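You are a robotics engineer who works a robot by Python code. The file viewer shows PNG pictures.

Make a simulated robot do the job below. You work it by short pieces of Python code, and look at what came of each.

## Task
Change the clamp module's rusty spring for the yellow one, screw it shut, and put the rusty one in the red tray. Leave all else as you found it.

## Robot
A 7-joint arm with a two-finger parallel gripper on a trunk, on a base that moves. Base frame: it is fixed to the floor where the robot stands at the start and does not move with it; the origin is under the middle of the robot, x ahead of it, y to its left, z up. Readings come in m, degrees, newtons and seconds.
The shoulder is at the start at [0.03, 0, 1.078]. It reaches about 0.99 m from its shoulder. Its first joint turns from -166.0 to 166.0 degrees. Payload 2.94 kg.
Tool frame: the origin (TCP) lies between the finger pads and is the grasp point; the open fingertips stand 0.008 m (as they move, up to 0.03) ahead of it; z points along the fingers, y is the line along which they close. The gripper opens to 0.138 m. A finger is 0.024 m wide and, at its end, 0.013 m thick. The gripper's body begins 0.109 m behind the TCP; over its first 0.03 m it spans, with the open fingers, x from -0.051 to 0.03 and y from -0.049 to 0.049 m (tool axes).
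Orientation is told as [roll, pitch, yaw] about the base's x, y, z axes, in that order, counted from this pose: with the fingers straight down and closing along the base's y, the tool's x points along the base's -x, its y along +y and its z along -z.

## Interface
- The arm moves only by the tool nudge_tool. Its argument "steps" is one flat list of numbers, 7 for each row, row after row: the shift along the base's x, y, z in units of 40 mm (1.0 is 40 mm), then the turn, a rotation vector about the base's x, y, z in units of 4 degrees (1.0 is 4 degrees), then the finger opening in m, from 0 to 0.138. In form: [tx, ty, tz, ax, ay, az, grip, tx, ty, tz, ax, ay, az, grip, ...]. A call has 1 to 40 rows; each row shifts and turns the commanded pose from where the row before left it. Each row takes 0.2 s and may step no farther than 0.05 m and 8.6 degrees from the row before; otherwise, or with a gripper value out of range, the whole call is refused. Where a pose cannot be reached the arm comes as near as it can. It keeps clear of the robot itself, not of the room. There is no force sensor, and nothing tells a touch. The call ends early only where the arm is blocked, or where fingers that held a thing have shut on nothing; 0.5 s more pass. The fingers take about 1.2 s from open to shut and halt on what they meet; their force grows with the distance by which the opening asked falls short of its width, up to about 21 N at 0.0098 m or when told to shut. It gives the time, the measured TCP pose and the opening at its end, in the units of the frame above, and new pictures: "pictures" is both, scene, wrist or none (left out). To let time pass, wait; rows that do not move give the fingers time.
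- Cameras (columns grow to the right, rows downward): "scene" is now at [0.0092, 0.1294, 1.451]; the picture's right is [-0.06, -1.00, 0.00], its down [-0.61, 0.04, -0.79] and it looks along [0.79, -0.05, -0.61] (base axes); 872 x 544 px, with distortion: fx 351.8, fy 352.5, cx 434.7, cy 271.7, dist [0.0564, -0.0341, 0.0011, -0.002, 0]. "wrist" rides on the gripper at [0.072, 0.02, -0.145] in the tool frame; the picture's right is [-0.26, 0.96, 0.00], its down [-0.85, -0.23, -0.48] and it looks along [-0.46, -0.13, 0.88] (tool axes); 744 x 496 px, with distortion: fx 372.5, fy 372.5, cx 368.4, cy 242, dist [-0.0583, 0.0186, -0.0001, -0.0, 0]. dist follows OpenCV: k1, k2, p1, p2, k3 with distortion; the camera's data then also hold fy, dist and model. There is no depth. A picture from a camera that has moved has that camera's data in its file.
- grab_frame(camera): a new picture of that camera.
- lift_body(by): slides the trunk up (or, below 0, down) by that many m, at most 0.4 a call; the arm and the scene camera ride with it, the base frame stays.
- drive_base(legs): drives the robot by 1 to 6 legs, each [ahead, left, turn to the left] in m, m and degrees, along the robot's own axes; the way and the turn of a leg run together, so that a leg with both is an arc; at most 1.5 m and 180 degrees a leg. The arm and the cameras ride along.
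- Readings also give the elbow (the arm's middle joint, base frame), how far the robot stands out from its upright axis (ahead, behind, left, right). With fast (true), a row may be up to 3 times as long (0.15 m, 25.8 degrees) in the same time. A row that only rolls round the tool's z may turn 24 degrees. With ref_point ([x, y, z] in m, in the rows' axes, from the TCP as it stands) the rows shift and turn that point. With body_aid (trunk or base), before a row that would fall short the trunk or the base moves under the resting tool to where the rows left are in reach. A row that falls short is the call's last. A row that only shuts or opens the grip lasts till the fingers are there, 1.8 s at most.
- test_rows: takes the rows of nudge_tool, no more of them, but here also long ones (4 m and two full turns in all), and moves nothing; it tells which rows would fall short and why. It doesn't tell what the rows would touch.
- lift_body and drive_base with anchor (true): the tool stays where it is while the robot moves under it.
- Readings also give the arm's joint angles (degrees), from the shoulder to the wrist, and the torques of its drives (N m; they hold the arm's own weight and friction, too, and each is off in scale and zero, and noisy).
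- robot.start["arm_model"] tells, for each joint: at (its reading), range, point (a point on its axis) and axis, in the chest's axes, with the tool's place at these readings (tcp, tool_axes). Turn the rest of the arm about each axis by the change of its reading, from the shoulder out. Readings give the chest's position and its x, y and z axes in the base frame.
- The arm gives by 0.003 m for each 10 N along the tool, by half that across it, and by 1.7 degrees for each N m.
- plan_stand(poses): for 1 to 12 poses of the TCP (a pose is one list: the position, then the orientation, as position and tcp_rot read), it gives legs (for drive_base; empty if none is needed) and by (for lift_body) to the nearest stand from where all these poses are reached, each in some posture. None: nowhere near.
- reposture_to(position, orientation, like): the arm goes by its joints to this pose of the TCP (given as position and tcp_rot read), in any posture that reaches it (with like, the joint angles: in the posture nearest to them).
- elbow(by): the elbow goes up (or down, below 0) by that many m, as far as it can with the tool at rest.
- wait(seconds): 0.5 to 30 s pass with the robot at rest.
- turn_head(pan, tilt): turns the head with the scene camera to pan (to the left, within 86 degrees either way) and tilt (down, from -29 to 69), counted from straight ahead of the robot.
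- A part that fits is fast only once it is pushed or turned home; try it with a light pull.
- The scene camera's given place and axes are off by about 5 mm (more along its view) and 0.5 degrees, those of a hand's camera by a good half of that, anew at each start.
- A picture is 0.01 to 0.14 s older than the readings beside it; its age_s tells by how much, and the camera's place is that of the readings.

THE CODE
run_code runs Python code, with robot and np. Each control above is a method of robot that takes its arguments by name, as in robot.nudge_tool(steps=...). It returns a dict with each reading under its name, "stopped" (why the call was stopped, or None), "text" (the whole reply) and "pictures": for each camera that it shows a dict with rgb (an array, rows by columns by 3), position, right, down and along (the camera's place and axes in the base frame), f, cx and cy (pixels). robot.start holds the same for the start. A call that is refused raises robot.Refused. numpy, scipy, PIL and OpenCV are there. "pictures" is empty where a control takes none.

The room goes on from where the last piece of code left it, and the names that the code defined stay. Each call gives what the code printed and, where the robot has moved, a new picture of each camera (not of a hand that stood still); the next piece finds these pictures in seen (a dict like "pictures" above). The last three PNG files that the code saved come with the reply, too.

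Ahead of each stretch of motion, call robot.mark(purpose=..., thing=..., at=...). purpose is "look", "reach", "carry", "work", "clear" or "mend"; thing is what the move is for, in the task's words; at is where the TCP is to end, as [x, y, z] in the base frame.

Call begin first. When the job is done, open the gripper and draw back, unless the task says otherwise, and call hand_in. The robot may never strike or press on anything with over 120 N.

Request:
begin()

```text
The code runs in /workdir/runs/start0.
time: 0.0
position: [0.07, -0.32, 1.036]
tcp_rot: [0.8, 3.6, -0.1]
grip_width: 0.1383
joint angles: [1.2, -16.9, -68.4, 122.5, -20.4, 67.4, -59.8]
joint torques: [-0.94, 1.56, 1.93, -7.55, -0.11, 0.13, -0.04]
elbow: [-0.0654, -0.0288, 1.4255]
trunk travel left (down, up): [-0.298, 0.155]
robot x, y, heading: [0.0036, -0.0005, 0.1]
stands out: [0.283, 0.283, 0.283, 0.415]
chest position: [0.0009, -0.0002, 1.0786]
chest axes: [[1.0, 0.0, 0.0], [0.0, 1.0, 0.0], [0.0, 0.0, 1.0]]
head pan, tilt: [-3.6, 37.5]
at 0 s; pictures: scene, wrist
```

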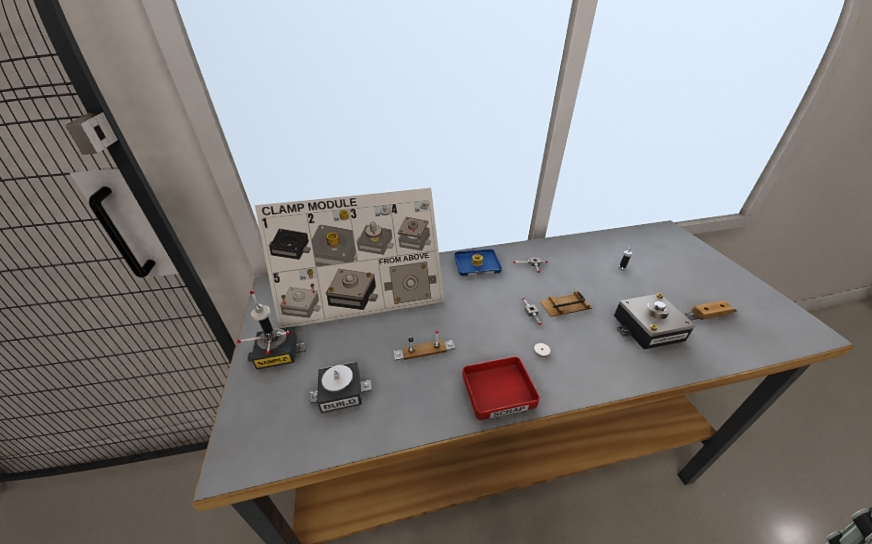

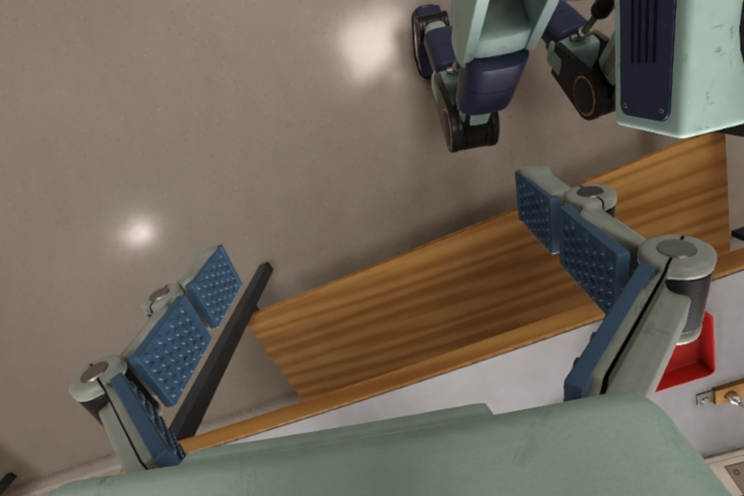

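```python
from PIL import Image
import cv2
s=robot.start
print({k:v for k,v in s.items() if k not in('pictures','text')})
p=s['pictures']['scene']
print({k:v for k,v in p.items() if k!='rgb'})
print({k:v for k,v in s['pictures']['wrist'].items() if k!='rgb'})
def crop(p,box,sc,name):
    im=Image.fromarray(p['rgb'] if isinstance(p,dict) else p).crop(box)
    im=im.resize((int(im.width*sc),int(im.height*sc)),Image.LANCZOS); im.save(name)
crop(p,(245,180,455,335),6,'a.png')
crop(p,(590,235,760,365),7,'b.png')
crop(p,(435,235,615,370),7,'c.png')
```

```text
{'stopped': None, 'time': 0.0, 'position': [0.07, -0.32, 1.036], 'tcp_rot': [0.8, 3.6, -0.1], 'grip_width': 0.1383, 'joint angles': [1.2, -16.9, -68.4, 122.5, -20.4, 67.4, -59.8], 'joint torques': [-0.94, 1.56, 1.93, -7.55, -0.11, 0.13, -0.04], 'elbow': [-0.0654, -0.0288, 1.4255], 'trunk travel left (down, up)': [-0.298, 0.155], 'robot x, y, heading': [0.0036, -0.0005, 0.1], 'stands out': [0.283, 0.283, 0.283, 0.415], 'chest position': [0.0009, -0.0002, 1.0786], 'chest axes': [[1.0, 0.0, 0.0], [0.0, 1.0, 0.0], [0.0, 0.0, 1.0]], 'head pan, tilt': [-3.6, 37.5], 'arm_model': {'at': [1.21, -16.94, -68.4, 122.47, -20.38, 67.4, -59.82], 'range': [[-164.0, 164.0], [-84.0, 118.0], [-147.0, 147.0], [2.0, 147.0], [-164.0, 164.0], [-115.0, 115.0], [-172.0, 172.0]], 'point': [[0.03, 0.0, -0.14], [0.03, 0.0, 0.0], [-0.0015, 0.0007, 0.1033], [-0.0635, -0.0298, 0.348], [-0.0169, -0.1358, 0.3302], [0.087, -0.3247, 0.2295], [0.0827, -0.3238, 0.1597]], 'axis': [[0.0, 0.0, -1.0], [0.0212, 0.9998, 0.0], [-0.2914, 0.0062, 0.9566], [0.897, 0.3491, 0.271], [0.4368, -0.7939, -0.4231], [0.8644, 0.5007, -0.0471], [-0.0622, 0.0135, -0.998]], 'slides': [False, False, False, False, False, False, False], 'tcp': [0.0701, -0.321, -0.0419], 'tool_axes':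 [[-0.9981, 0.0022, 0.0623], [0.0031, 0.9999, 0.0133], [-0.0622, 0.0135, -0.998]]}}
{'position': array([0.0092, 0.1294, 1.451 ]), 'right': array([-0.0634, -0.998 ,  0.    ]), 'down': array([-0.6078,  0.0386, -0.7931]), 'along': array([ 0.7915, -0.0503, -0.6091]), 'f': 351.8, 'cx': 434.7, 'cy': 271.7, 'fy': 352.5, 'dist': array([ 0.0564, -0.0341,  0.0011, -0.002 ,  0.    ]), 'model': 'radial', 'age_s': 0.032}
{'position': array([ 0.0074, -0.3045,  1.1843]), 'right': array([ 0.2629,  0.9648, -0.0023]), 'down': array([ 0.8762, -0.2378,  0.419 ]), 'along': array([ 0.4038, -0.1122, -0.908 ]), 'f': 372.5, 'cx': 368.4, 'cy': 242.0, 'fy': 372.5, 'dist': array([-0.0583,  0.0186, -0.0001, -0.    ,  0.    ]), 'model': 'radial', 'age_s': 0.017}
at 0 s; pictures: a.png, b.png, c.png
```

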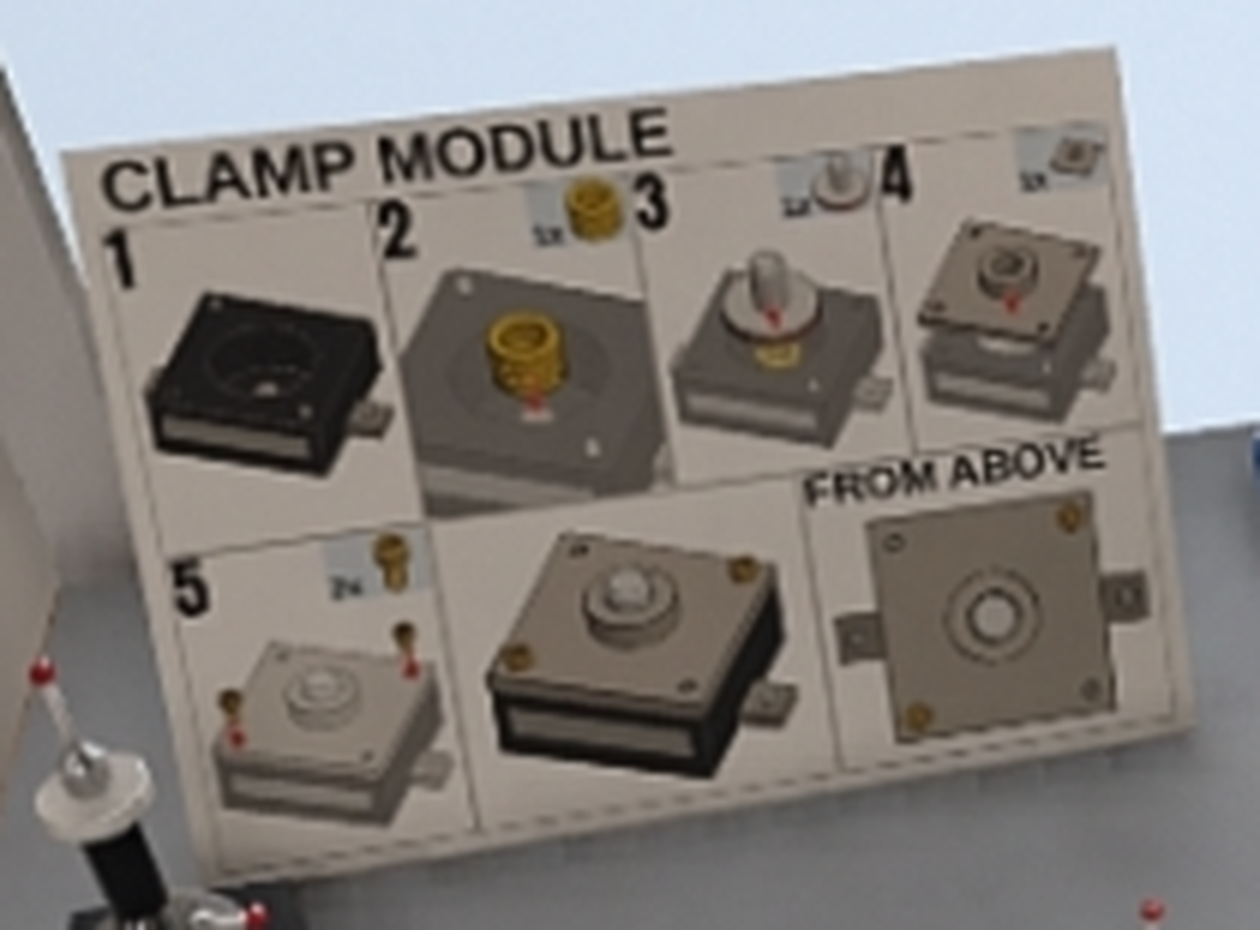

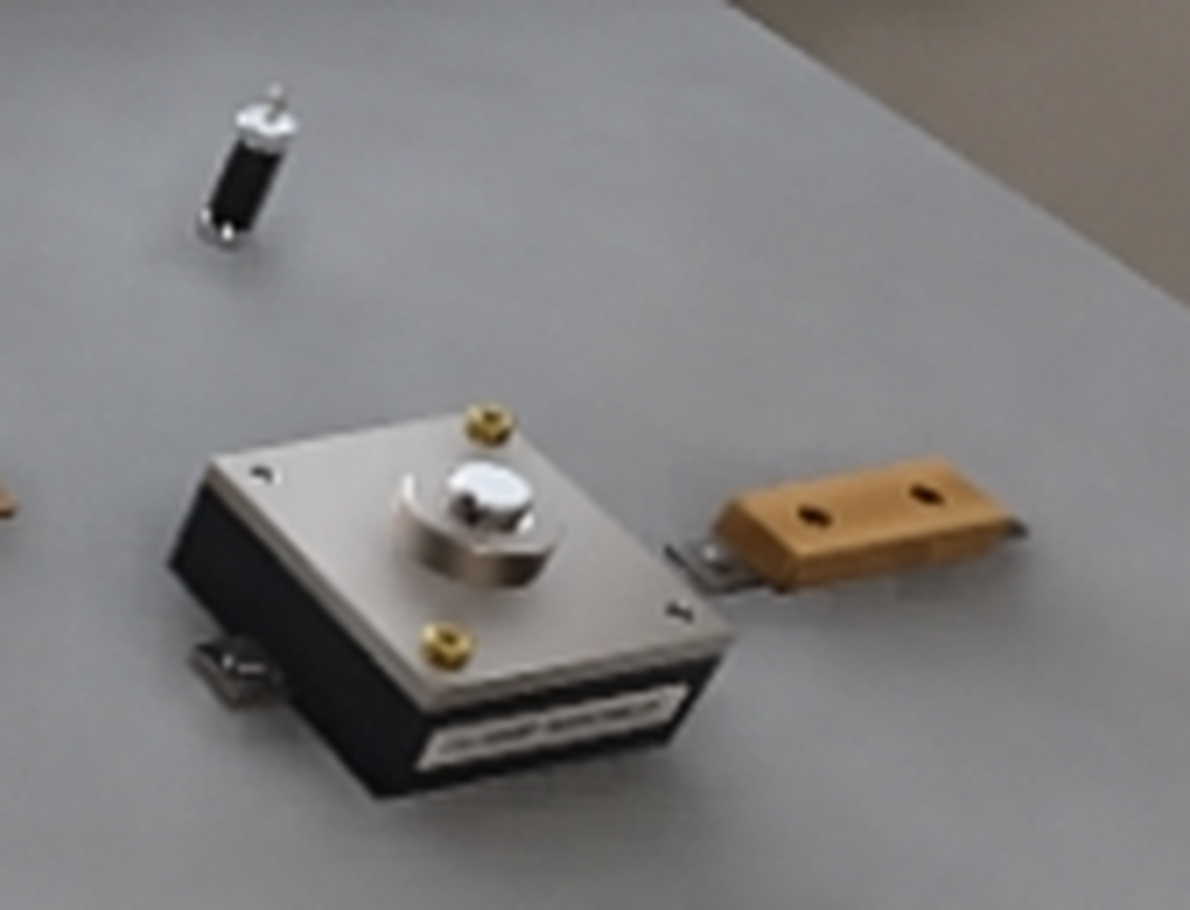

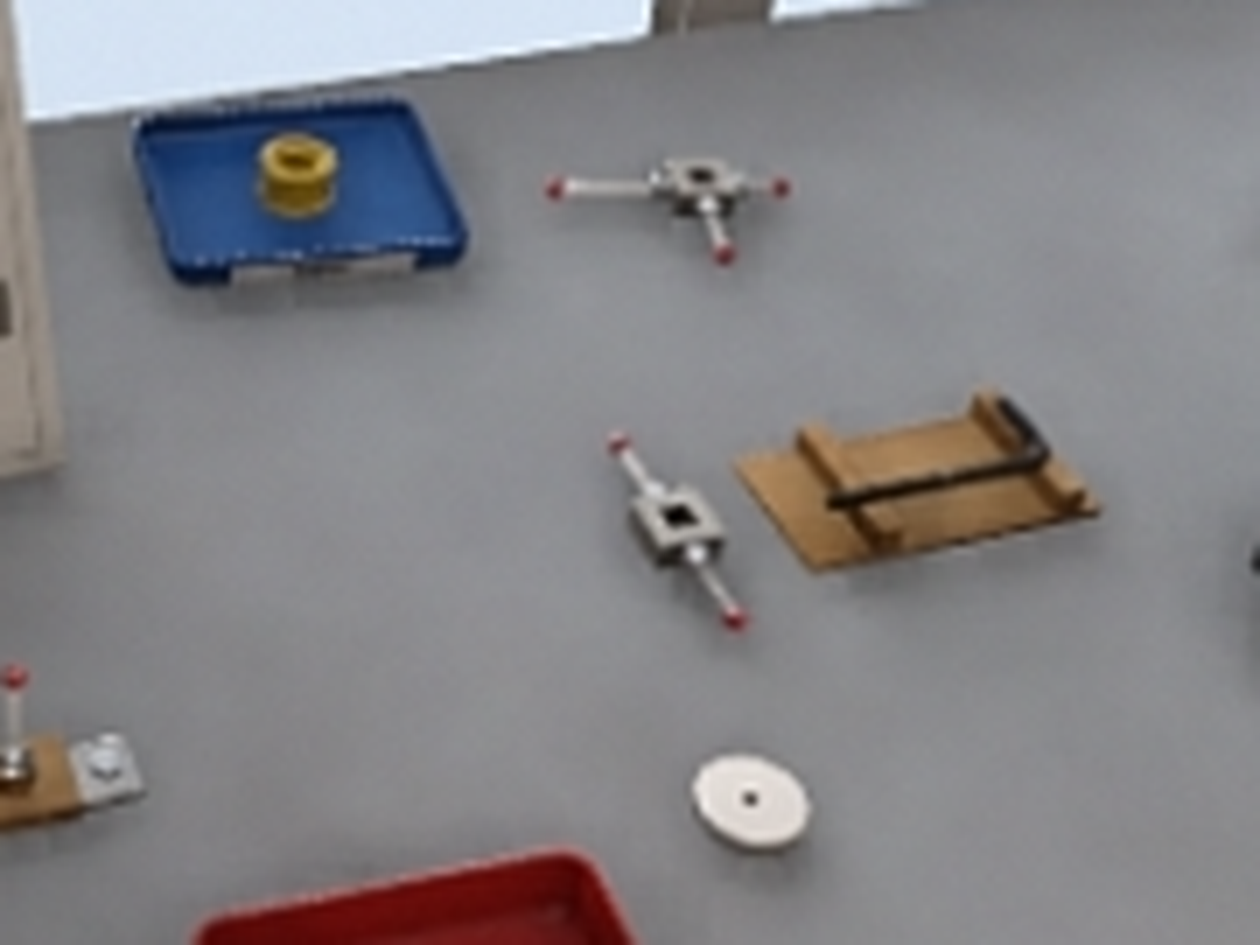

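```python
np.set_printoptions(precision=4,suppress=True,linewidth=150)
def K(p): return np.array([[p['f'],0,p['cx']],[0,p.get('fy',p['f']),p['cy']],[0,0,1.]])
def Rm(p):
    R=np.stack([p['right'],p['down'],p['along']],1).astype(float)
    u,_,vt=np.linalg.svd(R); return u@vt
def ray(p,uv):
    x=cv2.undistortPointsIter(np.array([[uv]],float),K(p),np.array(p['dist'],float),None,None,(3,100,1e-10))[0,0]
    d=Rm(p)@np.array([x[0],x[1],1]); return np.array(p['position'],float),d/np.linalg.norm(d)
def onz(p,uv,z):
    o,d=ray(p,uv); return o+d*(z-o[2])/d[2]
def proj(p,X):
    X=np.atleast_2d(np.array(X,float)); c=(X-np.array(p['position']))@Rm(p)
    return cv2.projectPoints(c,np.zeros(3),np.zeros(3),K(p),np.array(p['dist'],float))[0][:,0]
def tri(obs):
    A=np.zeros((3,3));b=np.zeros(3)
    for p,uv in obs:
        o,d=ray(p,uv);M=np.eye(3)-np.outer(d,d);A+=M;b+=M@o
    X=np.linalg.solve(A,b)
    return X,[ (proj(p,X)[0]-uv).round(1) for p,uv in obs]
S0=s['pictures']['scene'];W0=s['pictures']['wrist']
try:
    print(tri([(S0,(451,344)),(W0,(705,399))]))
except Exception as e: print(e)
crop(W0,(620,290,744,496),5,'a.png')
crop(S0,(380,315,560,430),6,'b.png')
```

```text
(array([0.5573, 0.0579, 0.8061]), [array([-0.8,  2.5]), array([0.2, 4.3])])
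at 0 s; pictures: a.png, b.png
```

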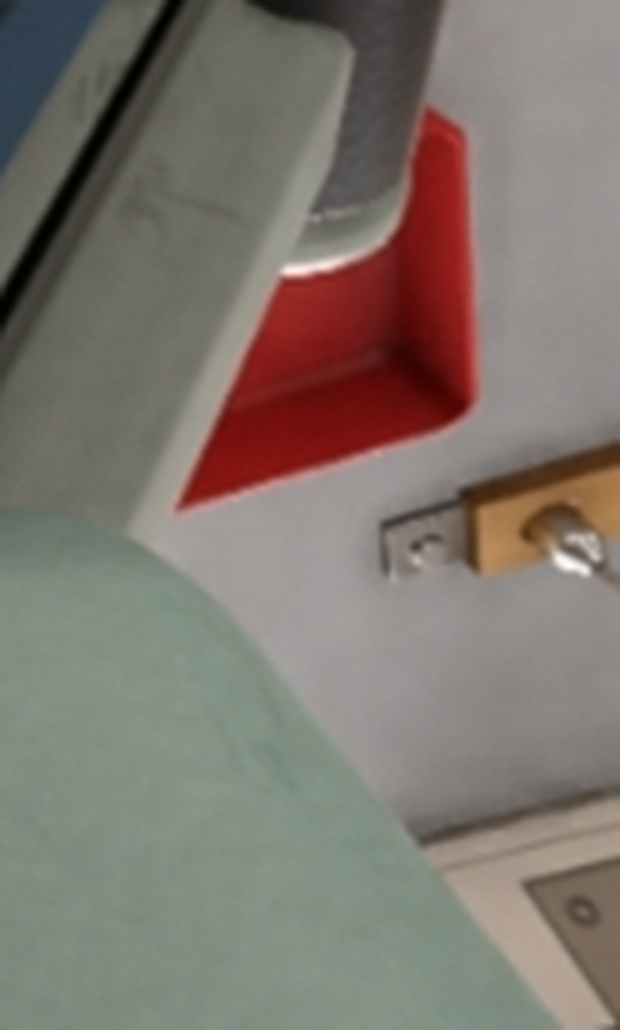

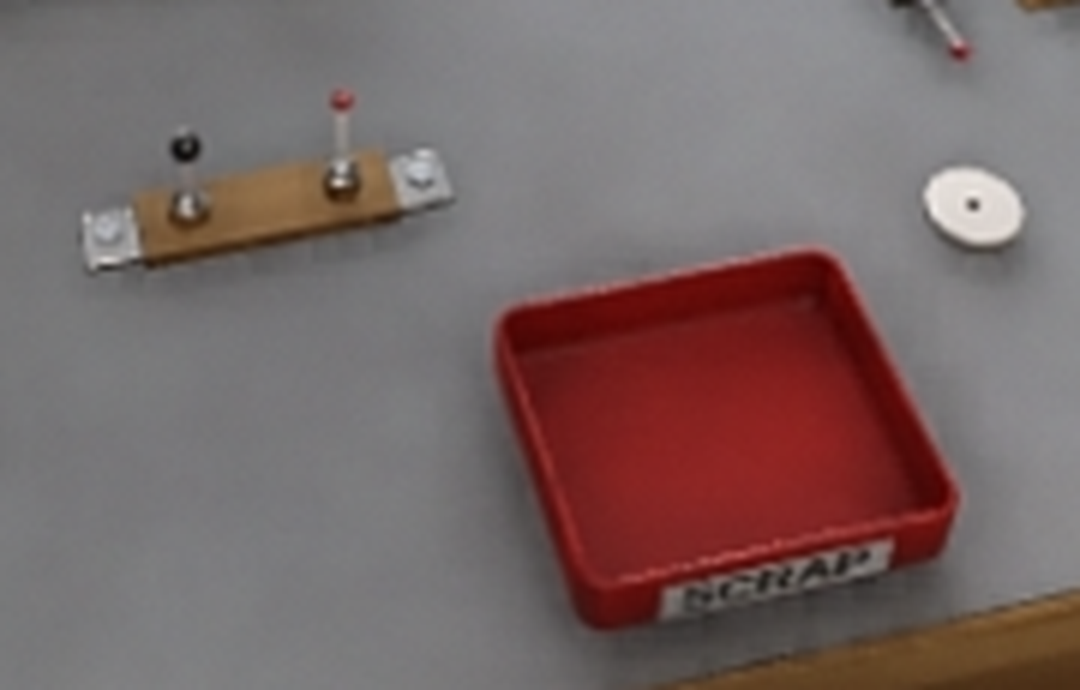

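```python
print(tri([(S0,(380+421/6-.5,315+174/6-.5)),(W0,(620+428/5-.5,290+548/5-.5))]))
zt=0.80
for n,uv,dz in [('FL',(193,501),0),('FR',(851,345),0),('BR',(672,221),0),('module top',(659,305),.07),('cov c1',(620,300),.05),('c2',(659,293),.05),('c3',(695,325),.05),('c4',(652,334),.05),('screwA',(654,327),.055),('screwB',(660,295),.055),('block1',(706,309),.02),('block2',(722,306),.02),('key tip long',(554,306),.015),('key corner',(584,301),.015),('key tip short',(578,292),.015),('yellow',(477,260),.015),('red',(500,390),0),('disc',(542,350),0),('probe',(532,310),0),('probe2',(535,262),0),('ext',(622,268),0),('card R',(443,303),0)]:
    print(n,onz(S0,uv,zt+dz))
```

```text
(array([0.5613, 0.0606, 0.8034]), [array([-0.8,  2.5]), array([0.2, 4.3])])
FL [0.2727 0.5045 0.8   ]
FR [ 0.5088 -0.8985  0.8   ]
BR [ 1.1053 -0.8141  0.8   ]
module top [ 0.6011 -0.4447  0.87  ]
cov c1 [ 0.6447 -0.3784  0.85  ]
c2 [ 0.6649 -0.4899  0.85  ]
c3 [ 0.5515 -0.5085  0.85  ]
c4 [ 0.5301 -0.395   0.85  ]
screwA [ 0.5462 -0.4069  0.855 ]
screwB [ 0.6519 -0.4829  0.855 ]
block1 [ 0.6308 -0.604   0.82  ]
block2 [ 0.6391 -0.6522  0.82  ]
key tip long [ 0.669  -0.2262  0.815 ]
key corner [ 0.6834 -0.3118  0.815 ]
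key tip short [ 0.72   -0.3101  0.815 ]
yellow [ 0.8868 -0.0578  0.815 ]
red [ 0.4397 -0.0358  0.8   ]
disc [ 0.5392 -0.1566  0.8   ]
probe [ 0.6728 -0.1716  0.8   ]
probe2 [ 0.8852 -0.2421  0.8   ]
ext [ 0.838  -0.4959  0.8   ]
card R [0.7145 0.0619 0.8   ]
at 0 s; pictures: none, as the robot has not moved
```

```python
from scipy.spatial.transform import Rotation as Rot
def plane(p,a,b):
    o,d1=ray(p,a);_,d2=ray(p,b);n=np.cross(d1,d2);n/=np.linalg.norm(n);return n,n@o
def lineat(pl1,pl2,y):
    return np.linalg.solve(np.array([pl1[0],pl2[0],[0,1,0]]),[pl1[1],pl2[1],y])
p1=plane(S0,(400,530),(714,436));p2=plane(W0,(262,311),(515,211))
print('shelf',lineat(p1,p2,0),lineat(p1,p2,-.6))
p1=plane(S0,(193,501),(851,345));p2=plane(W0,(240,438),(590,322))
print('top',lineat(p1,p2,0),lineat(p1,p2,-.6))
crop(S0,(180,330,872,544),2,'a.png')
crop(W0,(0,0,744,496),2,'b.png')
for poses in ([[0.887,-0.058,0.82,0,0,20],[0.64,-0.65,0.83,0,0,0],[0.6,-0.445,0.86,0,0,0],[0.44,-0.036,0.83,0,0,0]],[[0.887,-0.058,0.82,0,-20,20],[0.64,-0.65,0.83,0,0,0],[0.6,-0.445,0.86,0,0,0],[0.44,-0.036,0.83,0,0,0]]):
    print(robot.plan_stand(poses=poses)['text'])
```

```text
shelf [0.3887 0.     0.3407] [ 0.5362 -0.6     0.2387]
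top [0.3696 0.     0.7761] [ 0.4738 -0.6     0.7696]
legs: None
by: None
legs: [[0.15, -0.3, 0.0]]
by: 0.0
at 0 s; pictures: scene, wrist, a.png, b.png
```

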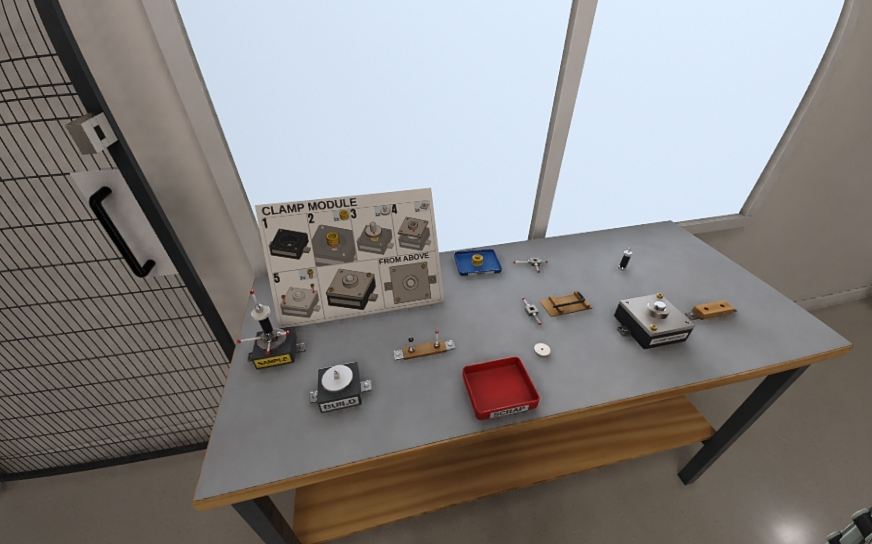

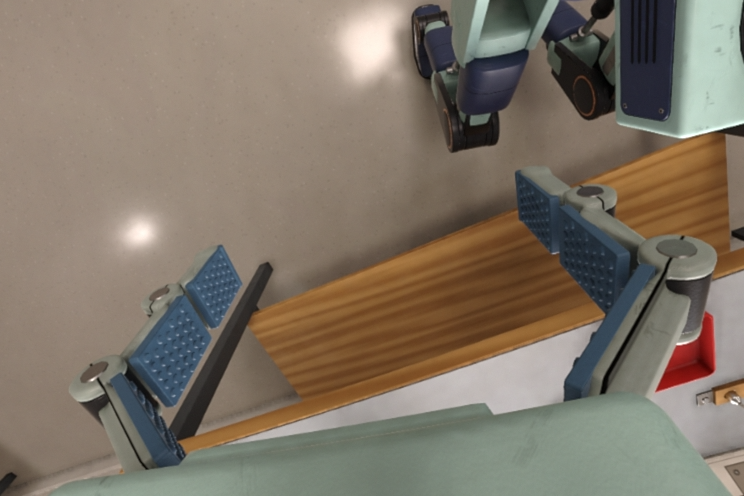

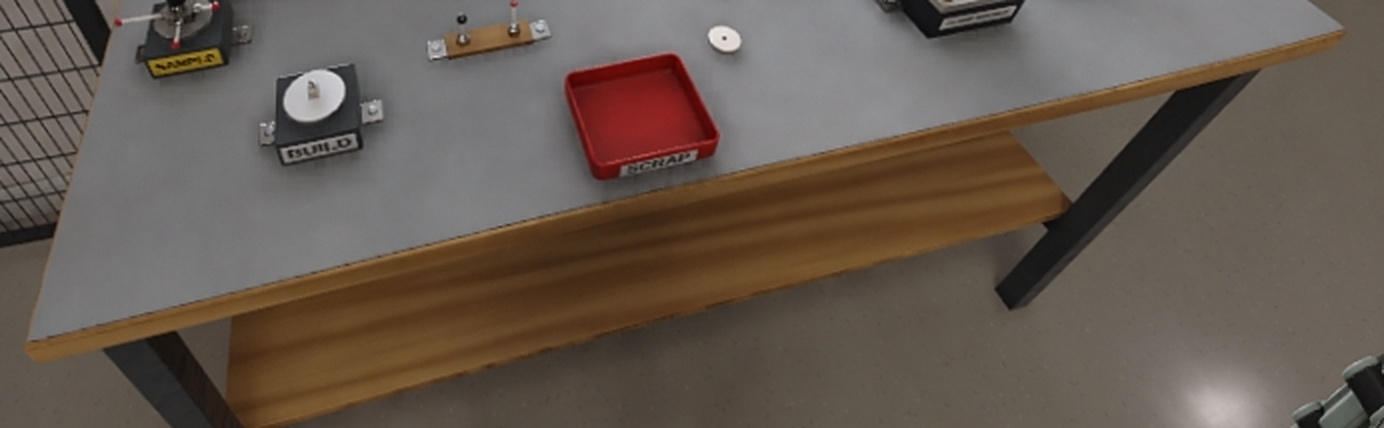

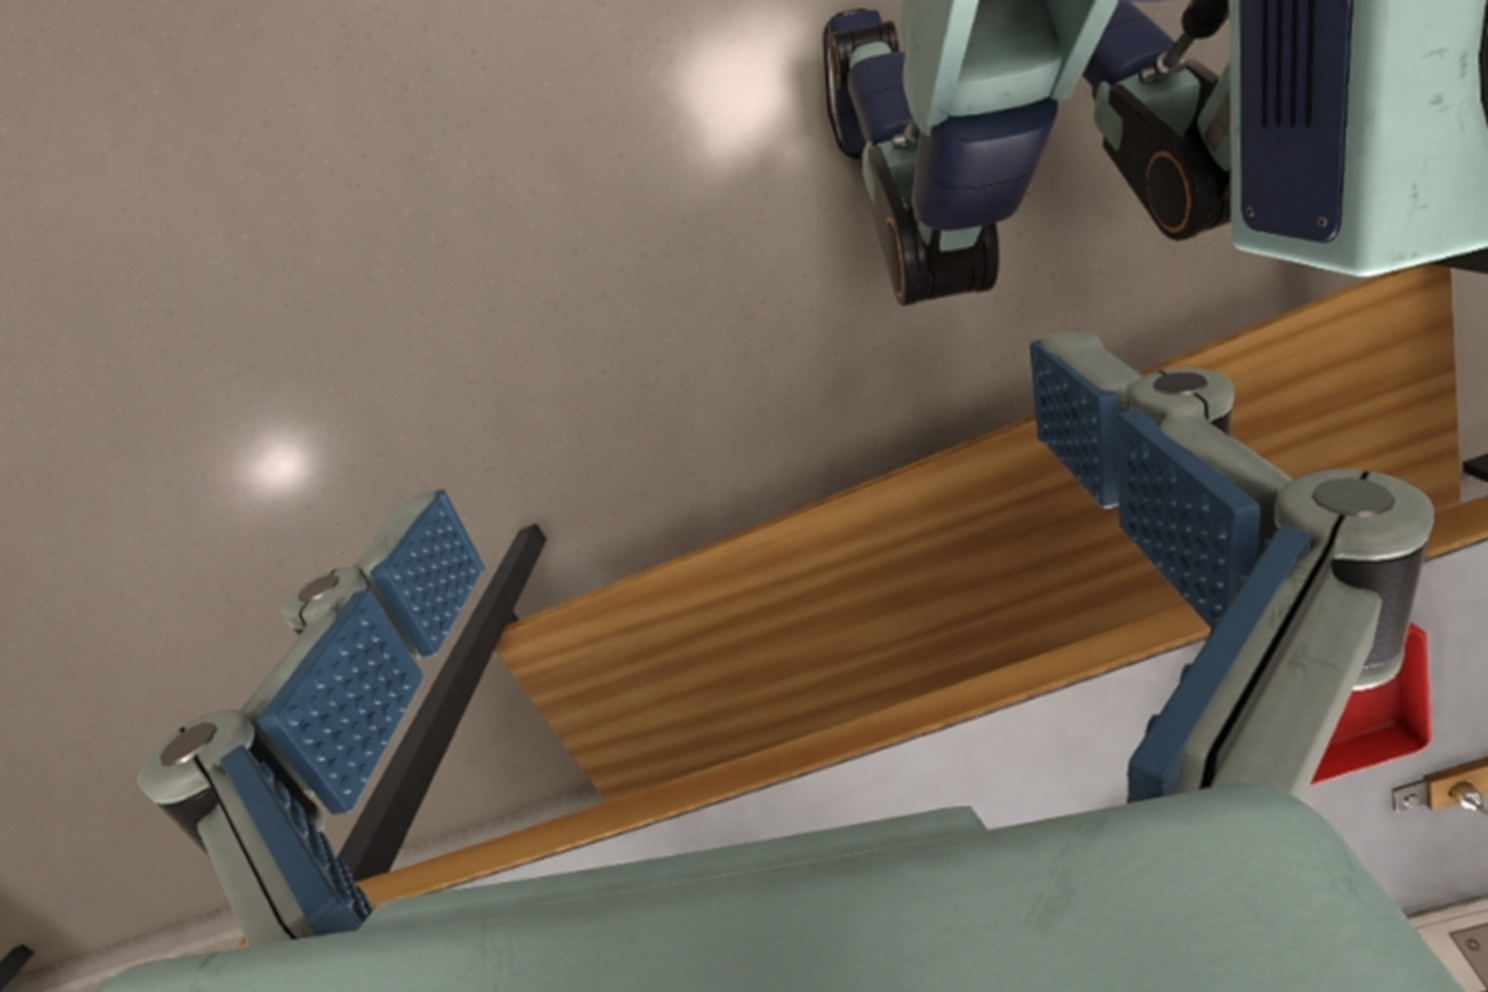

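```python
AM=s['arm_model']
A0=np.array(AM['at']);AP=np.array(AM['point']);AX=np.array(AM['axis']);AX/=np.linalg.norm(AX,axis=1)[:,None]
RNG=np.array(AM['range'])
def fk(q,full=False):
    R=np.eye(3);t=np.zeros(3);ps=[];axs=[]
    for i in range(7):
        ps.append(R@AP[i]+t);axs.append(R@AX[i])
        Ri=Rot.from_rotvec(AX[i]*np.radians(q[i]-A0[i])).as_matrix()
        t=R@(AP[i]-Ri@AP[i])+t;R=R@Ri
    P=R@np.array(AM['tcp'])+t;T=R@np.array(AM['tool_axes']).T
    return (P,T,np.array(ps),np.array(axs)) if full else (P,T)
RD=np.diag([-1.,1,-1])
def rpy2R(r): return Rot.from_euler('xyz',r,degrees=True).as_matrix()@RD
def R2rpy(R): return Rot.from_matrix(R@RD).as_euler('xyz',degrees=True)
print(rpy2R(s['tcp_rot']).T, fk(A0)[1].T)
print('foot',onz(W0,(475,152),0.0),onz(W0,(595,120),0.0))
for poses in ([[0.887,-0.058,0.82,0,0,10]],[[0.887,-0.058,0.82,0,-5,10]],[[0.887,-0.058,0.82,0,-10,10]],[[0.86,-0.058,0.82,0,0,10]],[[0.84,-0.058,0.82,0,0,10]],[[0.887,-0.058,0.82,0,-12,20],[0.64,-0.65,0.83,0,0,0]]):
    print(poses,robot.plan_stand(poses=poses)['text'])
```

```text
[[-0.998   0.0017  0.0628]
 [ 0.0026  0.9999  0.0139]
 [-0.0628  0.0141 -0.9979]] [[-0.9981  0.0022  0.0623]
 [ 0.0031  0.9999  0.0133]
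 [-0.0622  0.0135 -0.998 ]]
foot [ 0.3194 -0.042   0.    ] [0.3159 0.3376 0.    ]
[[0.887, -0.058, 0.82, 0, 0, 10]] legs: None
by: None
[[0.887, -0.058, 0.82, 0, -5, 10]] legs: None
by: None
[[0.887, -0.058, 0.82, 0, -10, 10]] legs: None
by: None
[[0.86, -0.058, 0.82, 0, 0, 10]] legs: None
by: None
[[0.84, -0.058, 0.82, 0, 0, 10]] legs: None
by: None
[[0.887, -0.058, 0.82, 0, -12, 20], [0.64, -0.65, 0.83, 0, 0, 0]] legs: [[0.15, -0.225, 0.0]]
by: 0.0
at 0 s; pictures: scene, wrist
```

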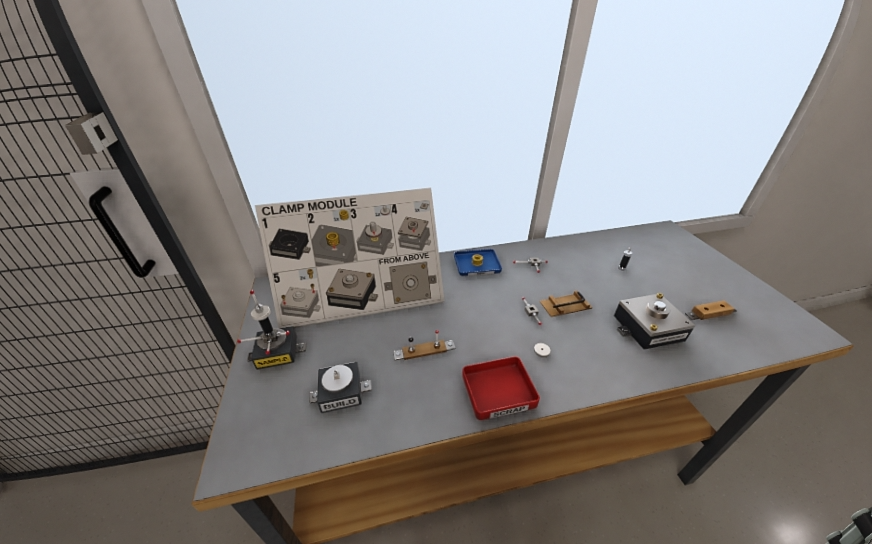

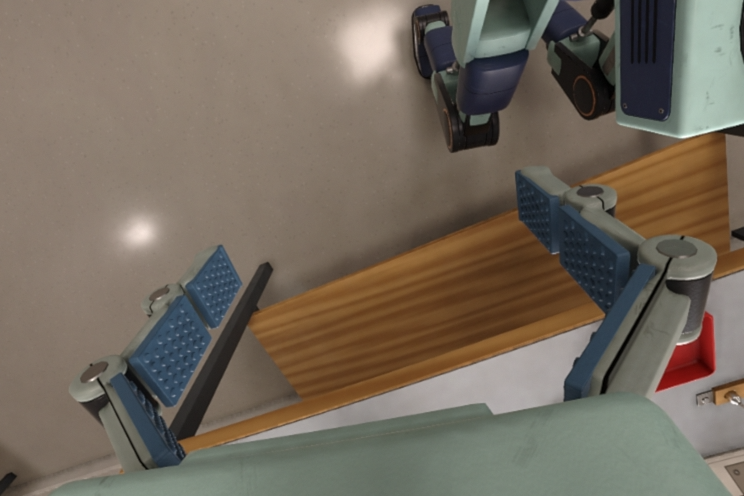

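```python
robot.mark(purpose="reach",thing="clamp module",at=[0.225,-0.66,1.036])
r=robot.drive_base(legs=[[0.15,-0.34,0]]);print(r['text'])
S1=r['pictures']['scene']
```

```text
time: 3.6
position: [0.219, -0.6626, 1.0362]
tcp_rot: [0.8, 3.6, -0.5]
grip_width: 0.1383
joint angles: [1.2, -16.9, -68.4, 122.5, -20.4, 67.4, -59.8]
joint torques: [-0.61, 1.33, 2.16, -7.27, -0.17, 0.06, 0.01]
elbow: [0.0855, -0.369, 1.4238]
trunk travel left (down, up): [-0.298, 0.155]
robot x, y, heading: [0.1476, -0.3416, -0.1]
stands out: [0.283, 0.283, 0.283, 0.415]
chest position: [0.1501, -0.3405, 1.0777]
chest axes: [[1.0, -0.0046, 0.0002], [0.0046, 1.0, -0.0002], [-0.0002, 0.0002, 1.0]]
head pan, tilt: [-3.6, 37.5]
at 4 s; pictures: scene, wrist
```

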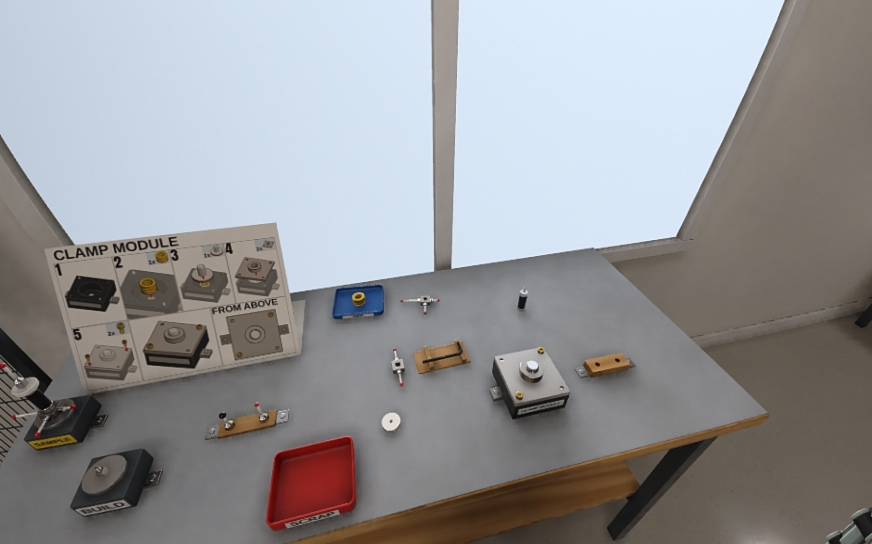

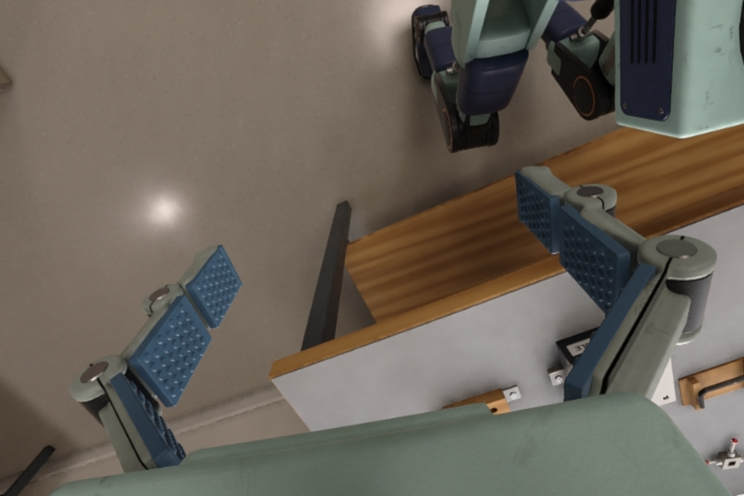

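```python
def grab(cam,n=6):
    ps=[robot.grab_frame(camera=cam)['pictures'][cam] for _ in range(n)]
    p=dict(ps[-1]);p['rgb']=np.clip(np.mean([q['rgb'].astype(float) for q in ps],0)+.5,0,255).astype(np.uint8)
    return p
S1=grab('scene');W1=grab('wrist')
print({k:v for k,v in S1.items() if k!='rgb'})
crop(S1,(480,330,645,430),8,'a.png')
crop(S1,(325,275,485,395),8,'b.png')
crop(S1,(40,215,305,395),5,'c.png')
```

```text
{'position': array([ 0.1592, -0.2111,  1.451 ]), 'right': array([-0.0679, -0.9977,  0.0001]), 'down': array([-0.6075,  0.0412, -0.7933]), 'along': array([ 0.7914, -0.054 , -0.6089]), 'f': 351.8, 'cx': 434.7, 'cy': 271.7, 'fy': 352.5, 'dist': array([ 0.0564, -0.0341,  0.0011, -0.002 ,  0.    ]), 'model': 'radial', 'age_s': 0.019}
at 4 s; pictures: a.png, b.png, c.png
```

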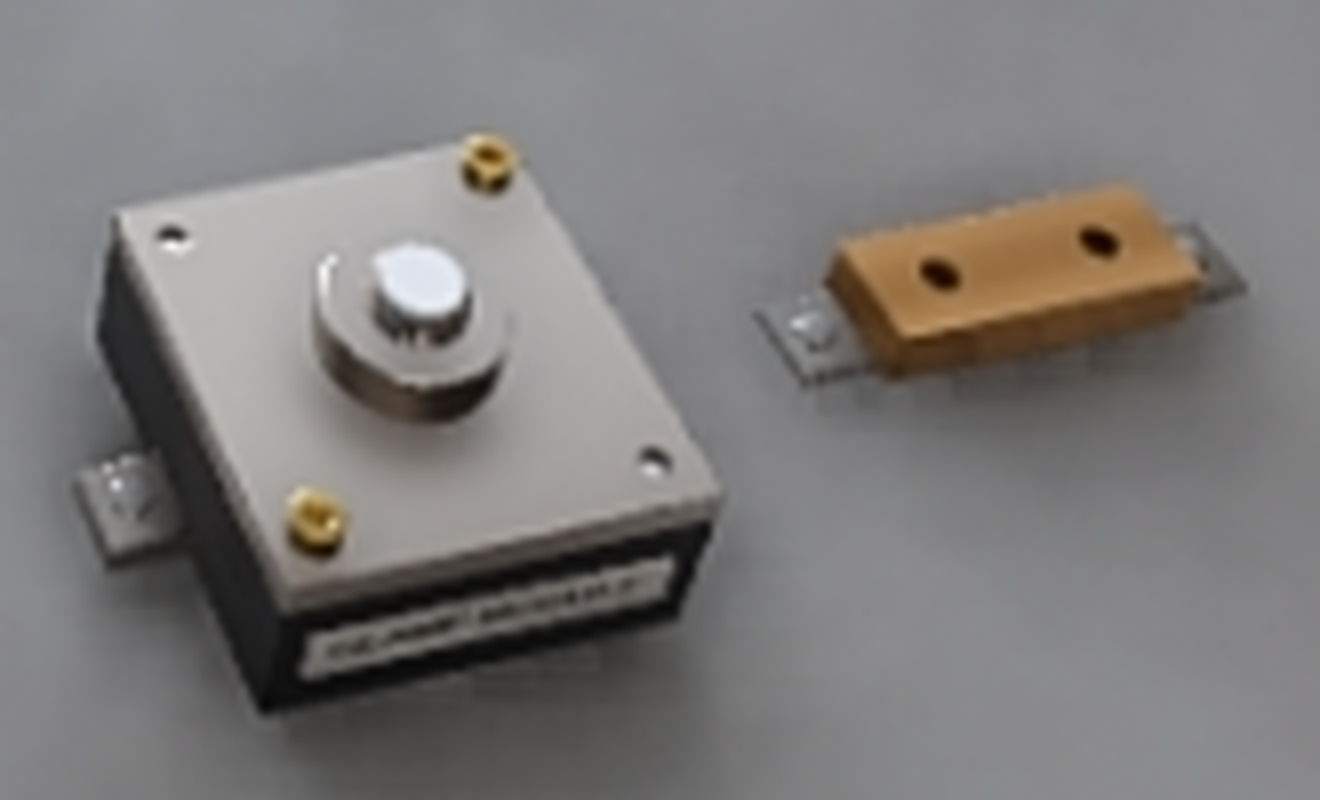

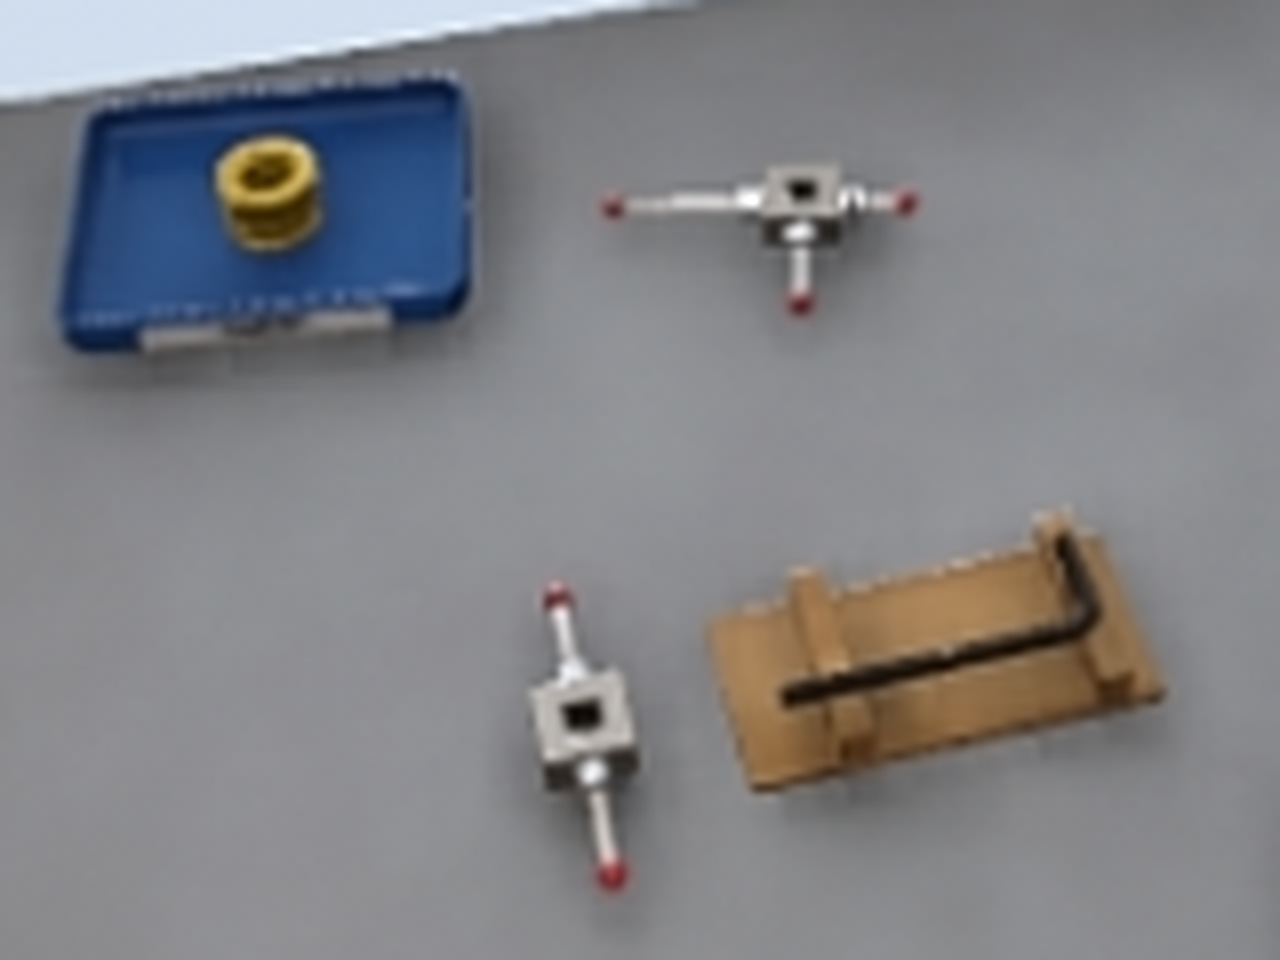

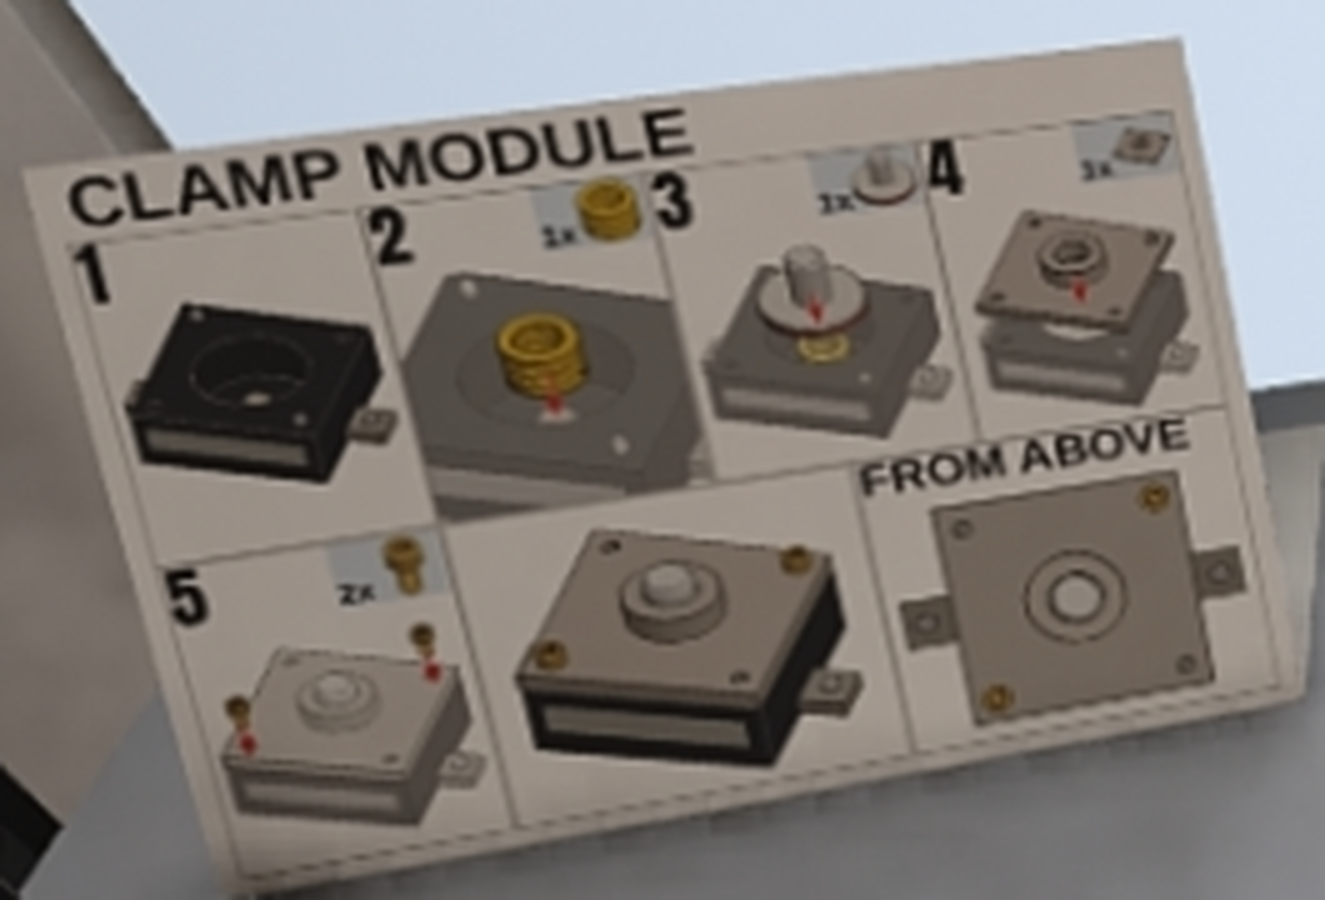

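```python
def C(x0,y0,sc): return lambda X,Y:(x0+X/sc-.5,y0+Y/sc-.5)
a0=C(590,235,7);a1=C(480,330,8);b0=C(435,235,7);b1=C(325,275,8)
pts={'scrA':(a0(448,640),a1(317,513)),'scrB':(a0(490,419),a1(489,155)),'rod':(a0(490,486),a1(420,279)),'pinL':(a0(261,475),a1(173,238)),'pinR':(a0(679,612),a1(653,463)),
'cBL':(a0(210,459),a1(115,213)),'cFR':(a0(735,632),a1(722,490)),'cFL':(a0(430,695),a1(281,591)),'botFL':(a0(379,798),a1(263,714)),'h1':(a0(814,516),a1(940,274)),'h2':(a0(926,495),a1(1099,242)),
'keytip':(b0(830,500),b1(783,696)),'keyshort':(b0(1003,402),b1(1062,537)),'restFL':(b0(815,570),b1(755,789)),'restFR':(b0(1103,510),b1(1166,690)),'yel':(b0(297,158),b1(267,173)),'hub':(b0(677,515),b1(582,714)),'ball':(b0(735,619),b1(612,874))}
P={}
for k,(u0,u1) in pts.items():
    P[k],e=tri([(S0,u0),(S1,u1)]);print(k,P[k],e)
```

```text
scrA [ 0.5343 -0.3939  0.8703] [array([0.3, 0.4]), array([-0.3, -0.6])]
scrB [ 0.6348 -0.4659  0.8714] [array([0.3, 0.5]), array([-0.3, -0.6])]
rod [ 0.5846 -0.43    0.888 ] [array([0.4, 0.5]), array([-0.3, -0.6])]
pinL [ 0.6205 -0.3801  0.8624] [array([0.3, 0.5]), array([-0.3, -0.6])]
pinR [ 0.5452 -0.4779  0.8666] [array([0.4, 0.5]), array([-0.4, -0.6])]
cBL [ 0.6299 -0.3668  0.862 ] [array([0.3, 0.5]), array([-0.3, -0.7])]
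cFR [ 0.5383 -0.4926  0.8643] [array([0.3, 0.3]), array([-0.3, -0.5])]
cFL [ 0.5204 -0.3833  0.8612] [array([0.2, 0.3]), array([-0.2, -0.4])]
botFL [ 0.5198 -0.3851  0.8117] [array([0.4, 0.5]), array([-0.4, -0.7])]
h1 [ 0.619  -0.5898  0.8333] [array([0.3, 0.4]), array([-0.3, -0.5])]
h2 [ 0.6266 -0.6365  0.8338] [array([0.4, 0.4]), array([-0.4, -0.5])]
keytip [ 0.6543 -0.2173  0.827 ] [array([0.3, 0.7]), array([-0.3, -0.9])]
keyshort [ 0.7026 -0.2998  0.829 ] [array([0.2, 0.5]), array([-0.2, -0.6])]
restFL [ 0.6365 -0.2089  0.8102] [array([0.2, 0.5]), array([-0.2, -0.6])]
restFR [ 0.6598 -0.3247  0.8121] [array([0.2, 0.4]), array([-0.2, -0.5])]
yel [ 0.8758 -0.0553  0.8314] [array([0.2, 0.7]), array([-0.2, -0.8])]
hub [ 0.6571 -0.1623  0.8203] [array([0.3, 0.6]), array([-0.3, -0.7])]
ball [ 0.6102 -0.1707  0.814 ] [array([0.3, 0.5]), array([-0.3, -0.7])]
at 4 s; pictures: none, as the robot has not moved
```

```python
ST={'p':np.array(r['position']),'R':rpy2R(r['tcp_rot']),'g':0.138,'r':r}
LOG=[]
def Y(yaw,pitch=0,roll=0): return rpy2R([roll,pitch,yaw])
def rows_from(poses):
    p,R=ST['p'].copy(),ST['R'].copy();rows=[]
    for (q,Q,g) in poses:
        rows+=list((np.array(q)-p)/0.04)+list(np.degrees(Rot.from_matrix(Q@R.T).as_rotvec())/4)+[float(g)]
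        p,R=np.array(q,float),Q
    return [float(x) for x in rows]
def brief(r):
    print('t',r['time'],'pos',r['position'],'rot',r['tcp_rot'],'g',r['grip_width'],'stopped',r['stopped'])
    print('  q',r['joint angles'],'tau',r['joint torques'],'chest',r['chest position'])
    print('  cmd',ST['p'],R2rpy(ST['R']).round(2),'err mm',((np.array(r['position'])-ST['p'])*1000).round(1))
def run(poses,quiet=False):
    for i in range(0,len(poses),40):
        ch=poses[i:i+40]
        r=robot.nudge_tool(steps=rows_from(ch))
        ST['p'],ST['R'],ST['g']=np.array(ch[-1][0],float),ch[-1][1],ch[-1][2];ST['r']=r
        LOG.append((ST['p'].copy(),ST['R'].copy(),r))
        if r['stopped']:
            print(r['text']);raise RuntimeError('stopped: '+str(r['stopped']))
    if not quiet: brief(r)
    return r
def path(wps,v=0.04,w=7.5,blend=0.03,nmin=2):
    """wps: list of (p,R,g); smooth rows through them with rounded corners"""
    W=[(ST['p'],ST['R'],ST['g'])]
    for p,R,g in wps: W.append((np.array(p,float) if p is not None else W[-1][0],R if R is not None else W[-1][1],g if g is not None else W[-1][2]))
    dp=[W[i+1][0]-W[i][0] for i in range(len(W)-1)]
    dr=[Rot.from_matrix(W[i+1][1]@W[i][1].T).as_rotvec() for i in range(len(W)-1)]
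    L=np.array([max(np.linalg.norm(a)/v,np.degrees(np.linalg.norm(b))/w,1e-3) for a,b in zip(dp,dr)])
    S=np.r_[0,np.cumsum(L)]
    def lin(x):
        i=int(np.clip(np.searchsorted(S,x,side='right')-1,0,len(L)-1));f=(x-S[i])/L[i]
        return W[i][0]+f*dp[i],Rot.from_rotvec(dr[i]*f).as_matrix()@W[i][1],W[i][2]+f*(W[i+1][2]-W[i][2])
    def at(x):
        p,R,g=lin(x)
        for k in range(1,len(W)-1):
            b0=min(L[k-1]*.5,L[k-1]*blend/max(np.linalg.norm(dp[k-1]),1e-6));b1=min(L[k]*.5,L[k]*blend/max(np.linalg.norm(dp[k]),1e-6))
            if S[k]-b0<x<S[k]+b1:
                f=.5*(x-S[k]+b0)/b0 if x<S[k] else .5+.5*(x-S[k])/b1
                p=(1-f)**2*lin(S[k]-b0)[0]+2*f*(1-f)*W[k][0]+f*f*lin(S[k]+b1)[0]
        return p,R,g
    n=max(nmin,int(np.ceil(S[-1]+2)))
    sp=np.minimum(1,np.minimum((np.arange(n)+1)/3,(n-np.arange(n))/3));x=np.cumsum(sp)/sp.sum()*S[-1]
    out=[at(a) for a in x];out[-1]=W[-1]
    return out
def test(poses):
    print(robot.test_rows(steps=rows_from(poses[:40]))['text'])
V=[]
def look(name=None,n=4):
    p=grab('wrist',n);r=ST['r'];p['tp']=np.array(r['position']);p['tR']=rpy2R(r['tcp_rot']);p['cp']=ST['p'].copy();p['cR']=ST['R'].copy();p['g']=r['grip_width'];V.append(p)
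    if name: crop(p,(0,0,744,496),2,name)
    print('view',len(V)-1);return p
ps=path([([0.55,-0.46,1.0],Y(-5),0.036)])
test(ps)
robot.mark(purpose="reach",thing="clamp module's front screw",at=[0.534,-0.394,0.895])
run(ps);look('a.png')
```

```text
every row is in reach
t 6.6 pos [0.5486, -0.46, 1.0024] rot [-0.2, 0.1, -5.0] g 0.0354 stopped None
  q [-14.2, 7.7, -34.1, 115.9, 4.7, 57.9, -17.4] tau [-1.05, -7.74, -0.81, -7.32, -0.04, 0.01, -0.09] chest [0.1503, -0.3408, 1.0777]
  cmd [ 0.55 -0.46  1.  ] [ 0.  0. -5.] err mm [-1.4  0.   2.4]
view 0
at 7 s; pictures: scene, wrist, a.png
```

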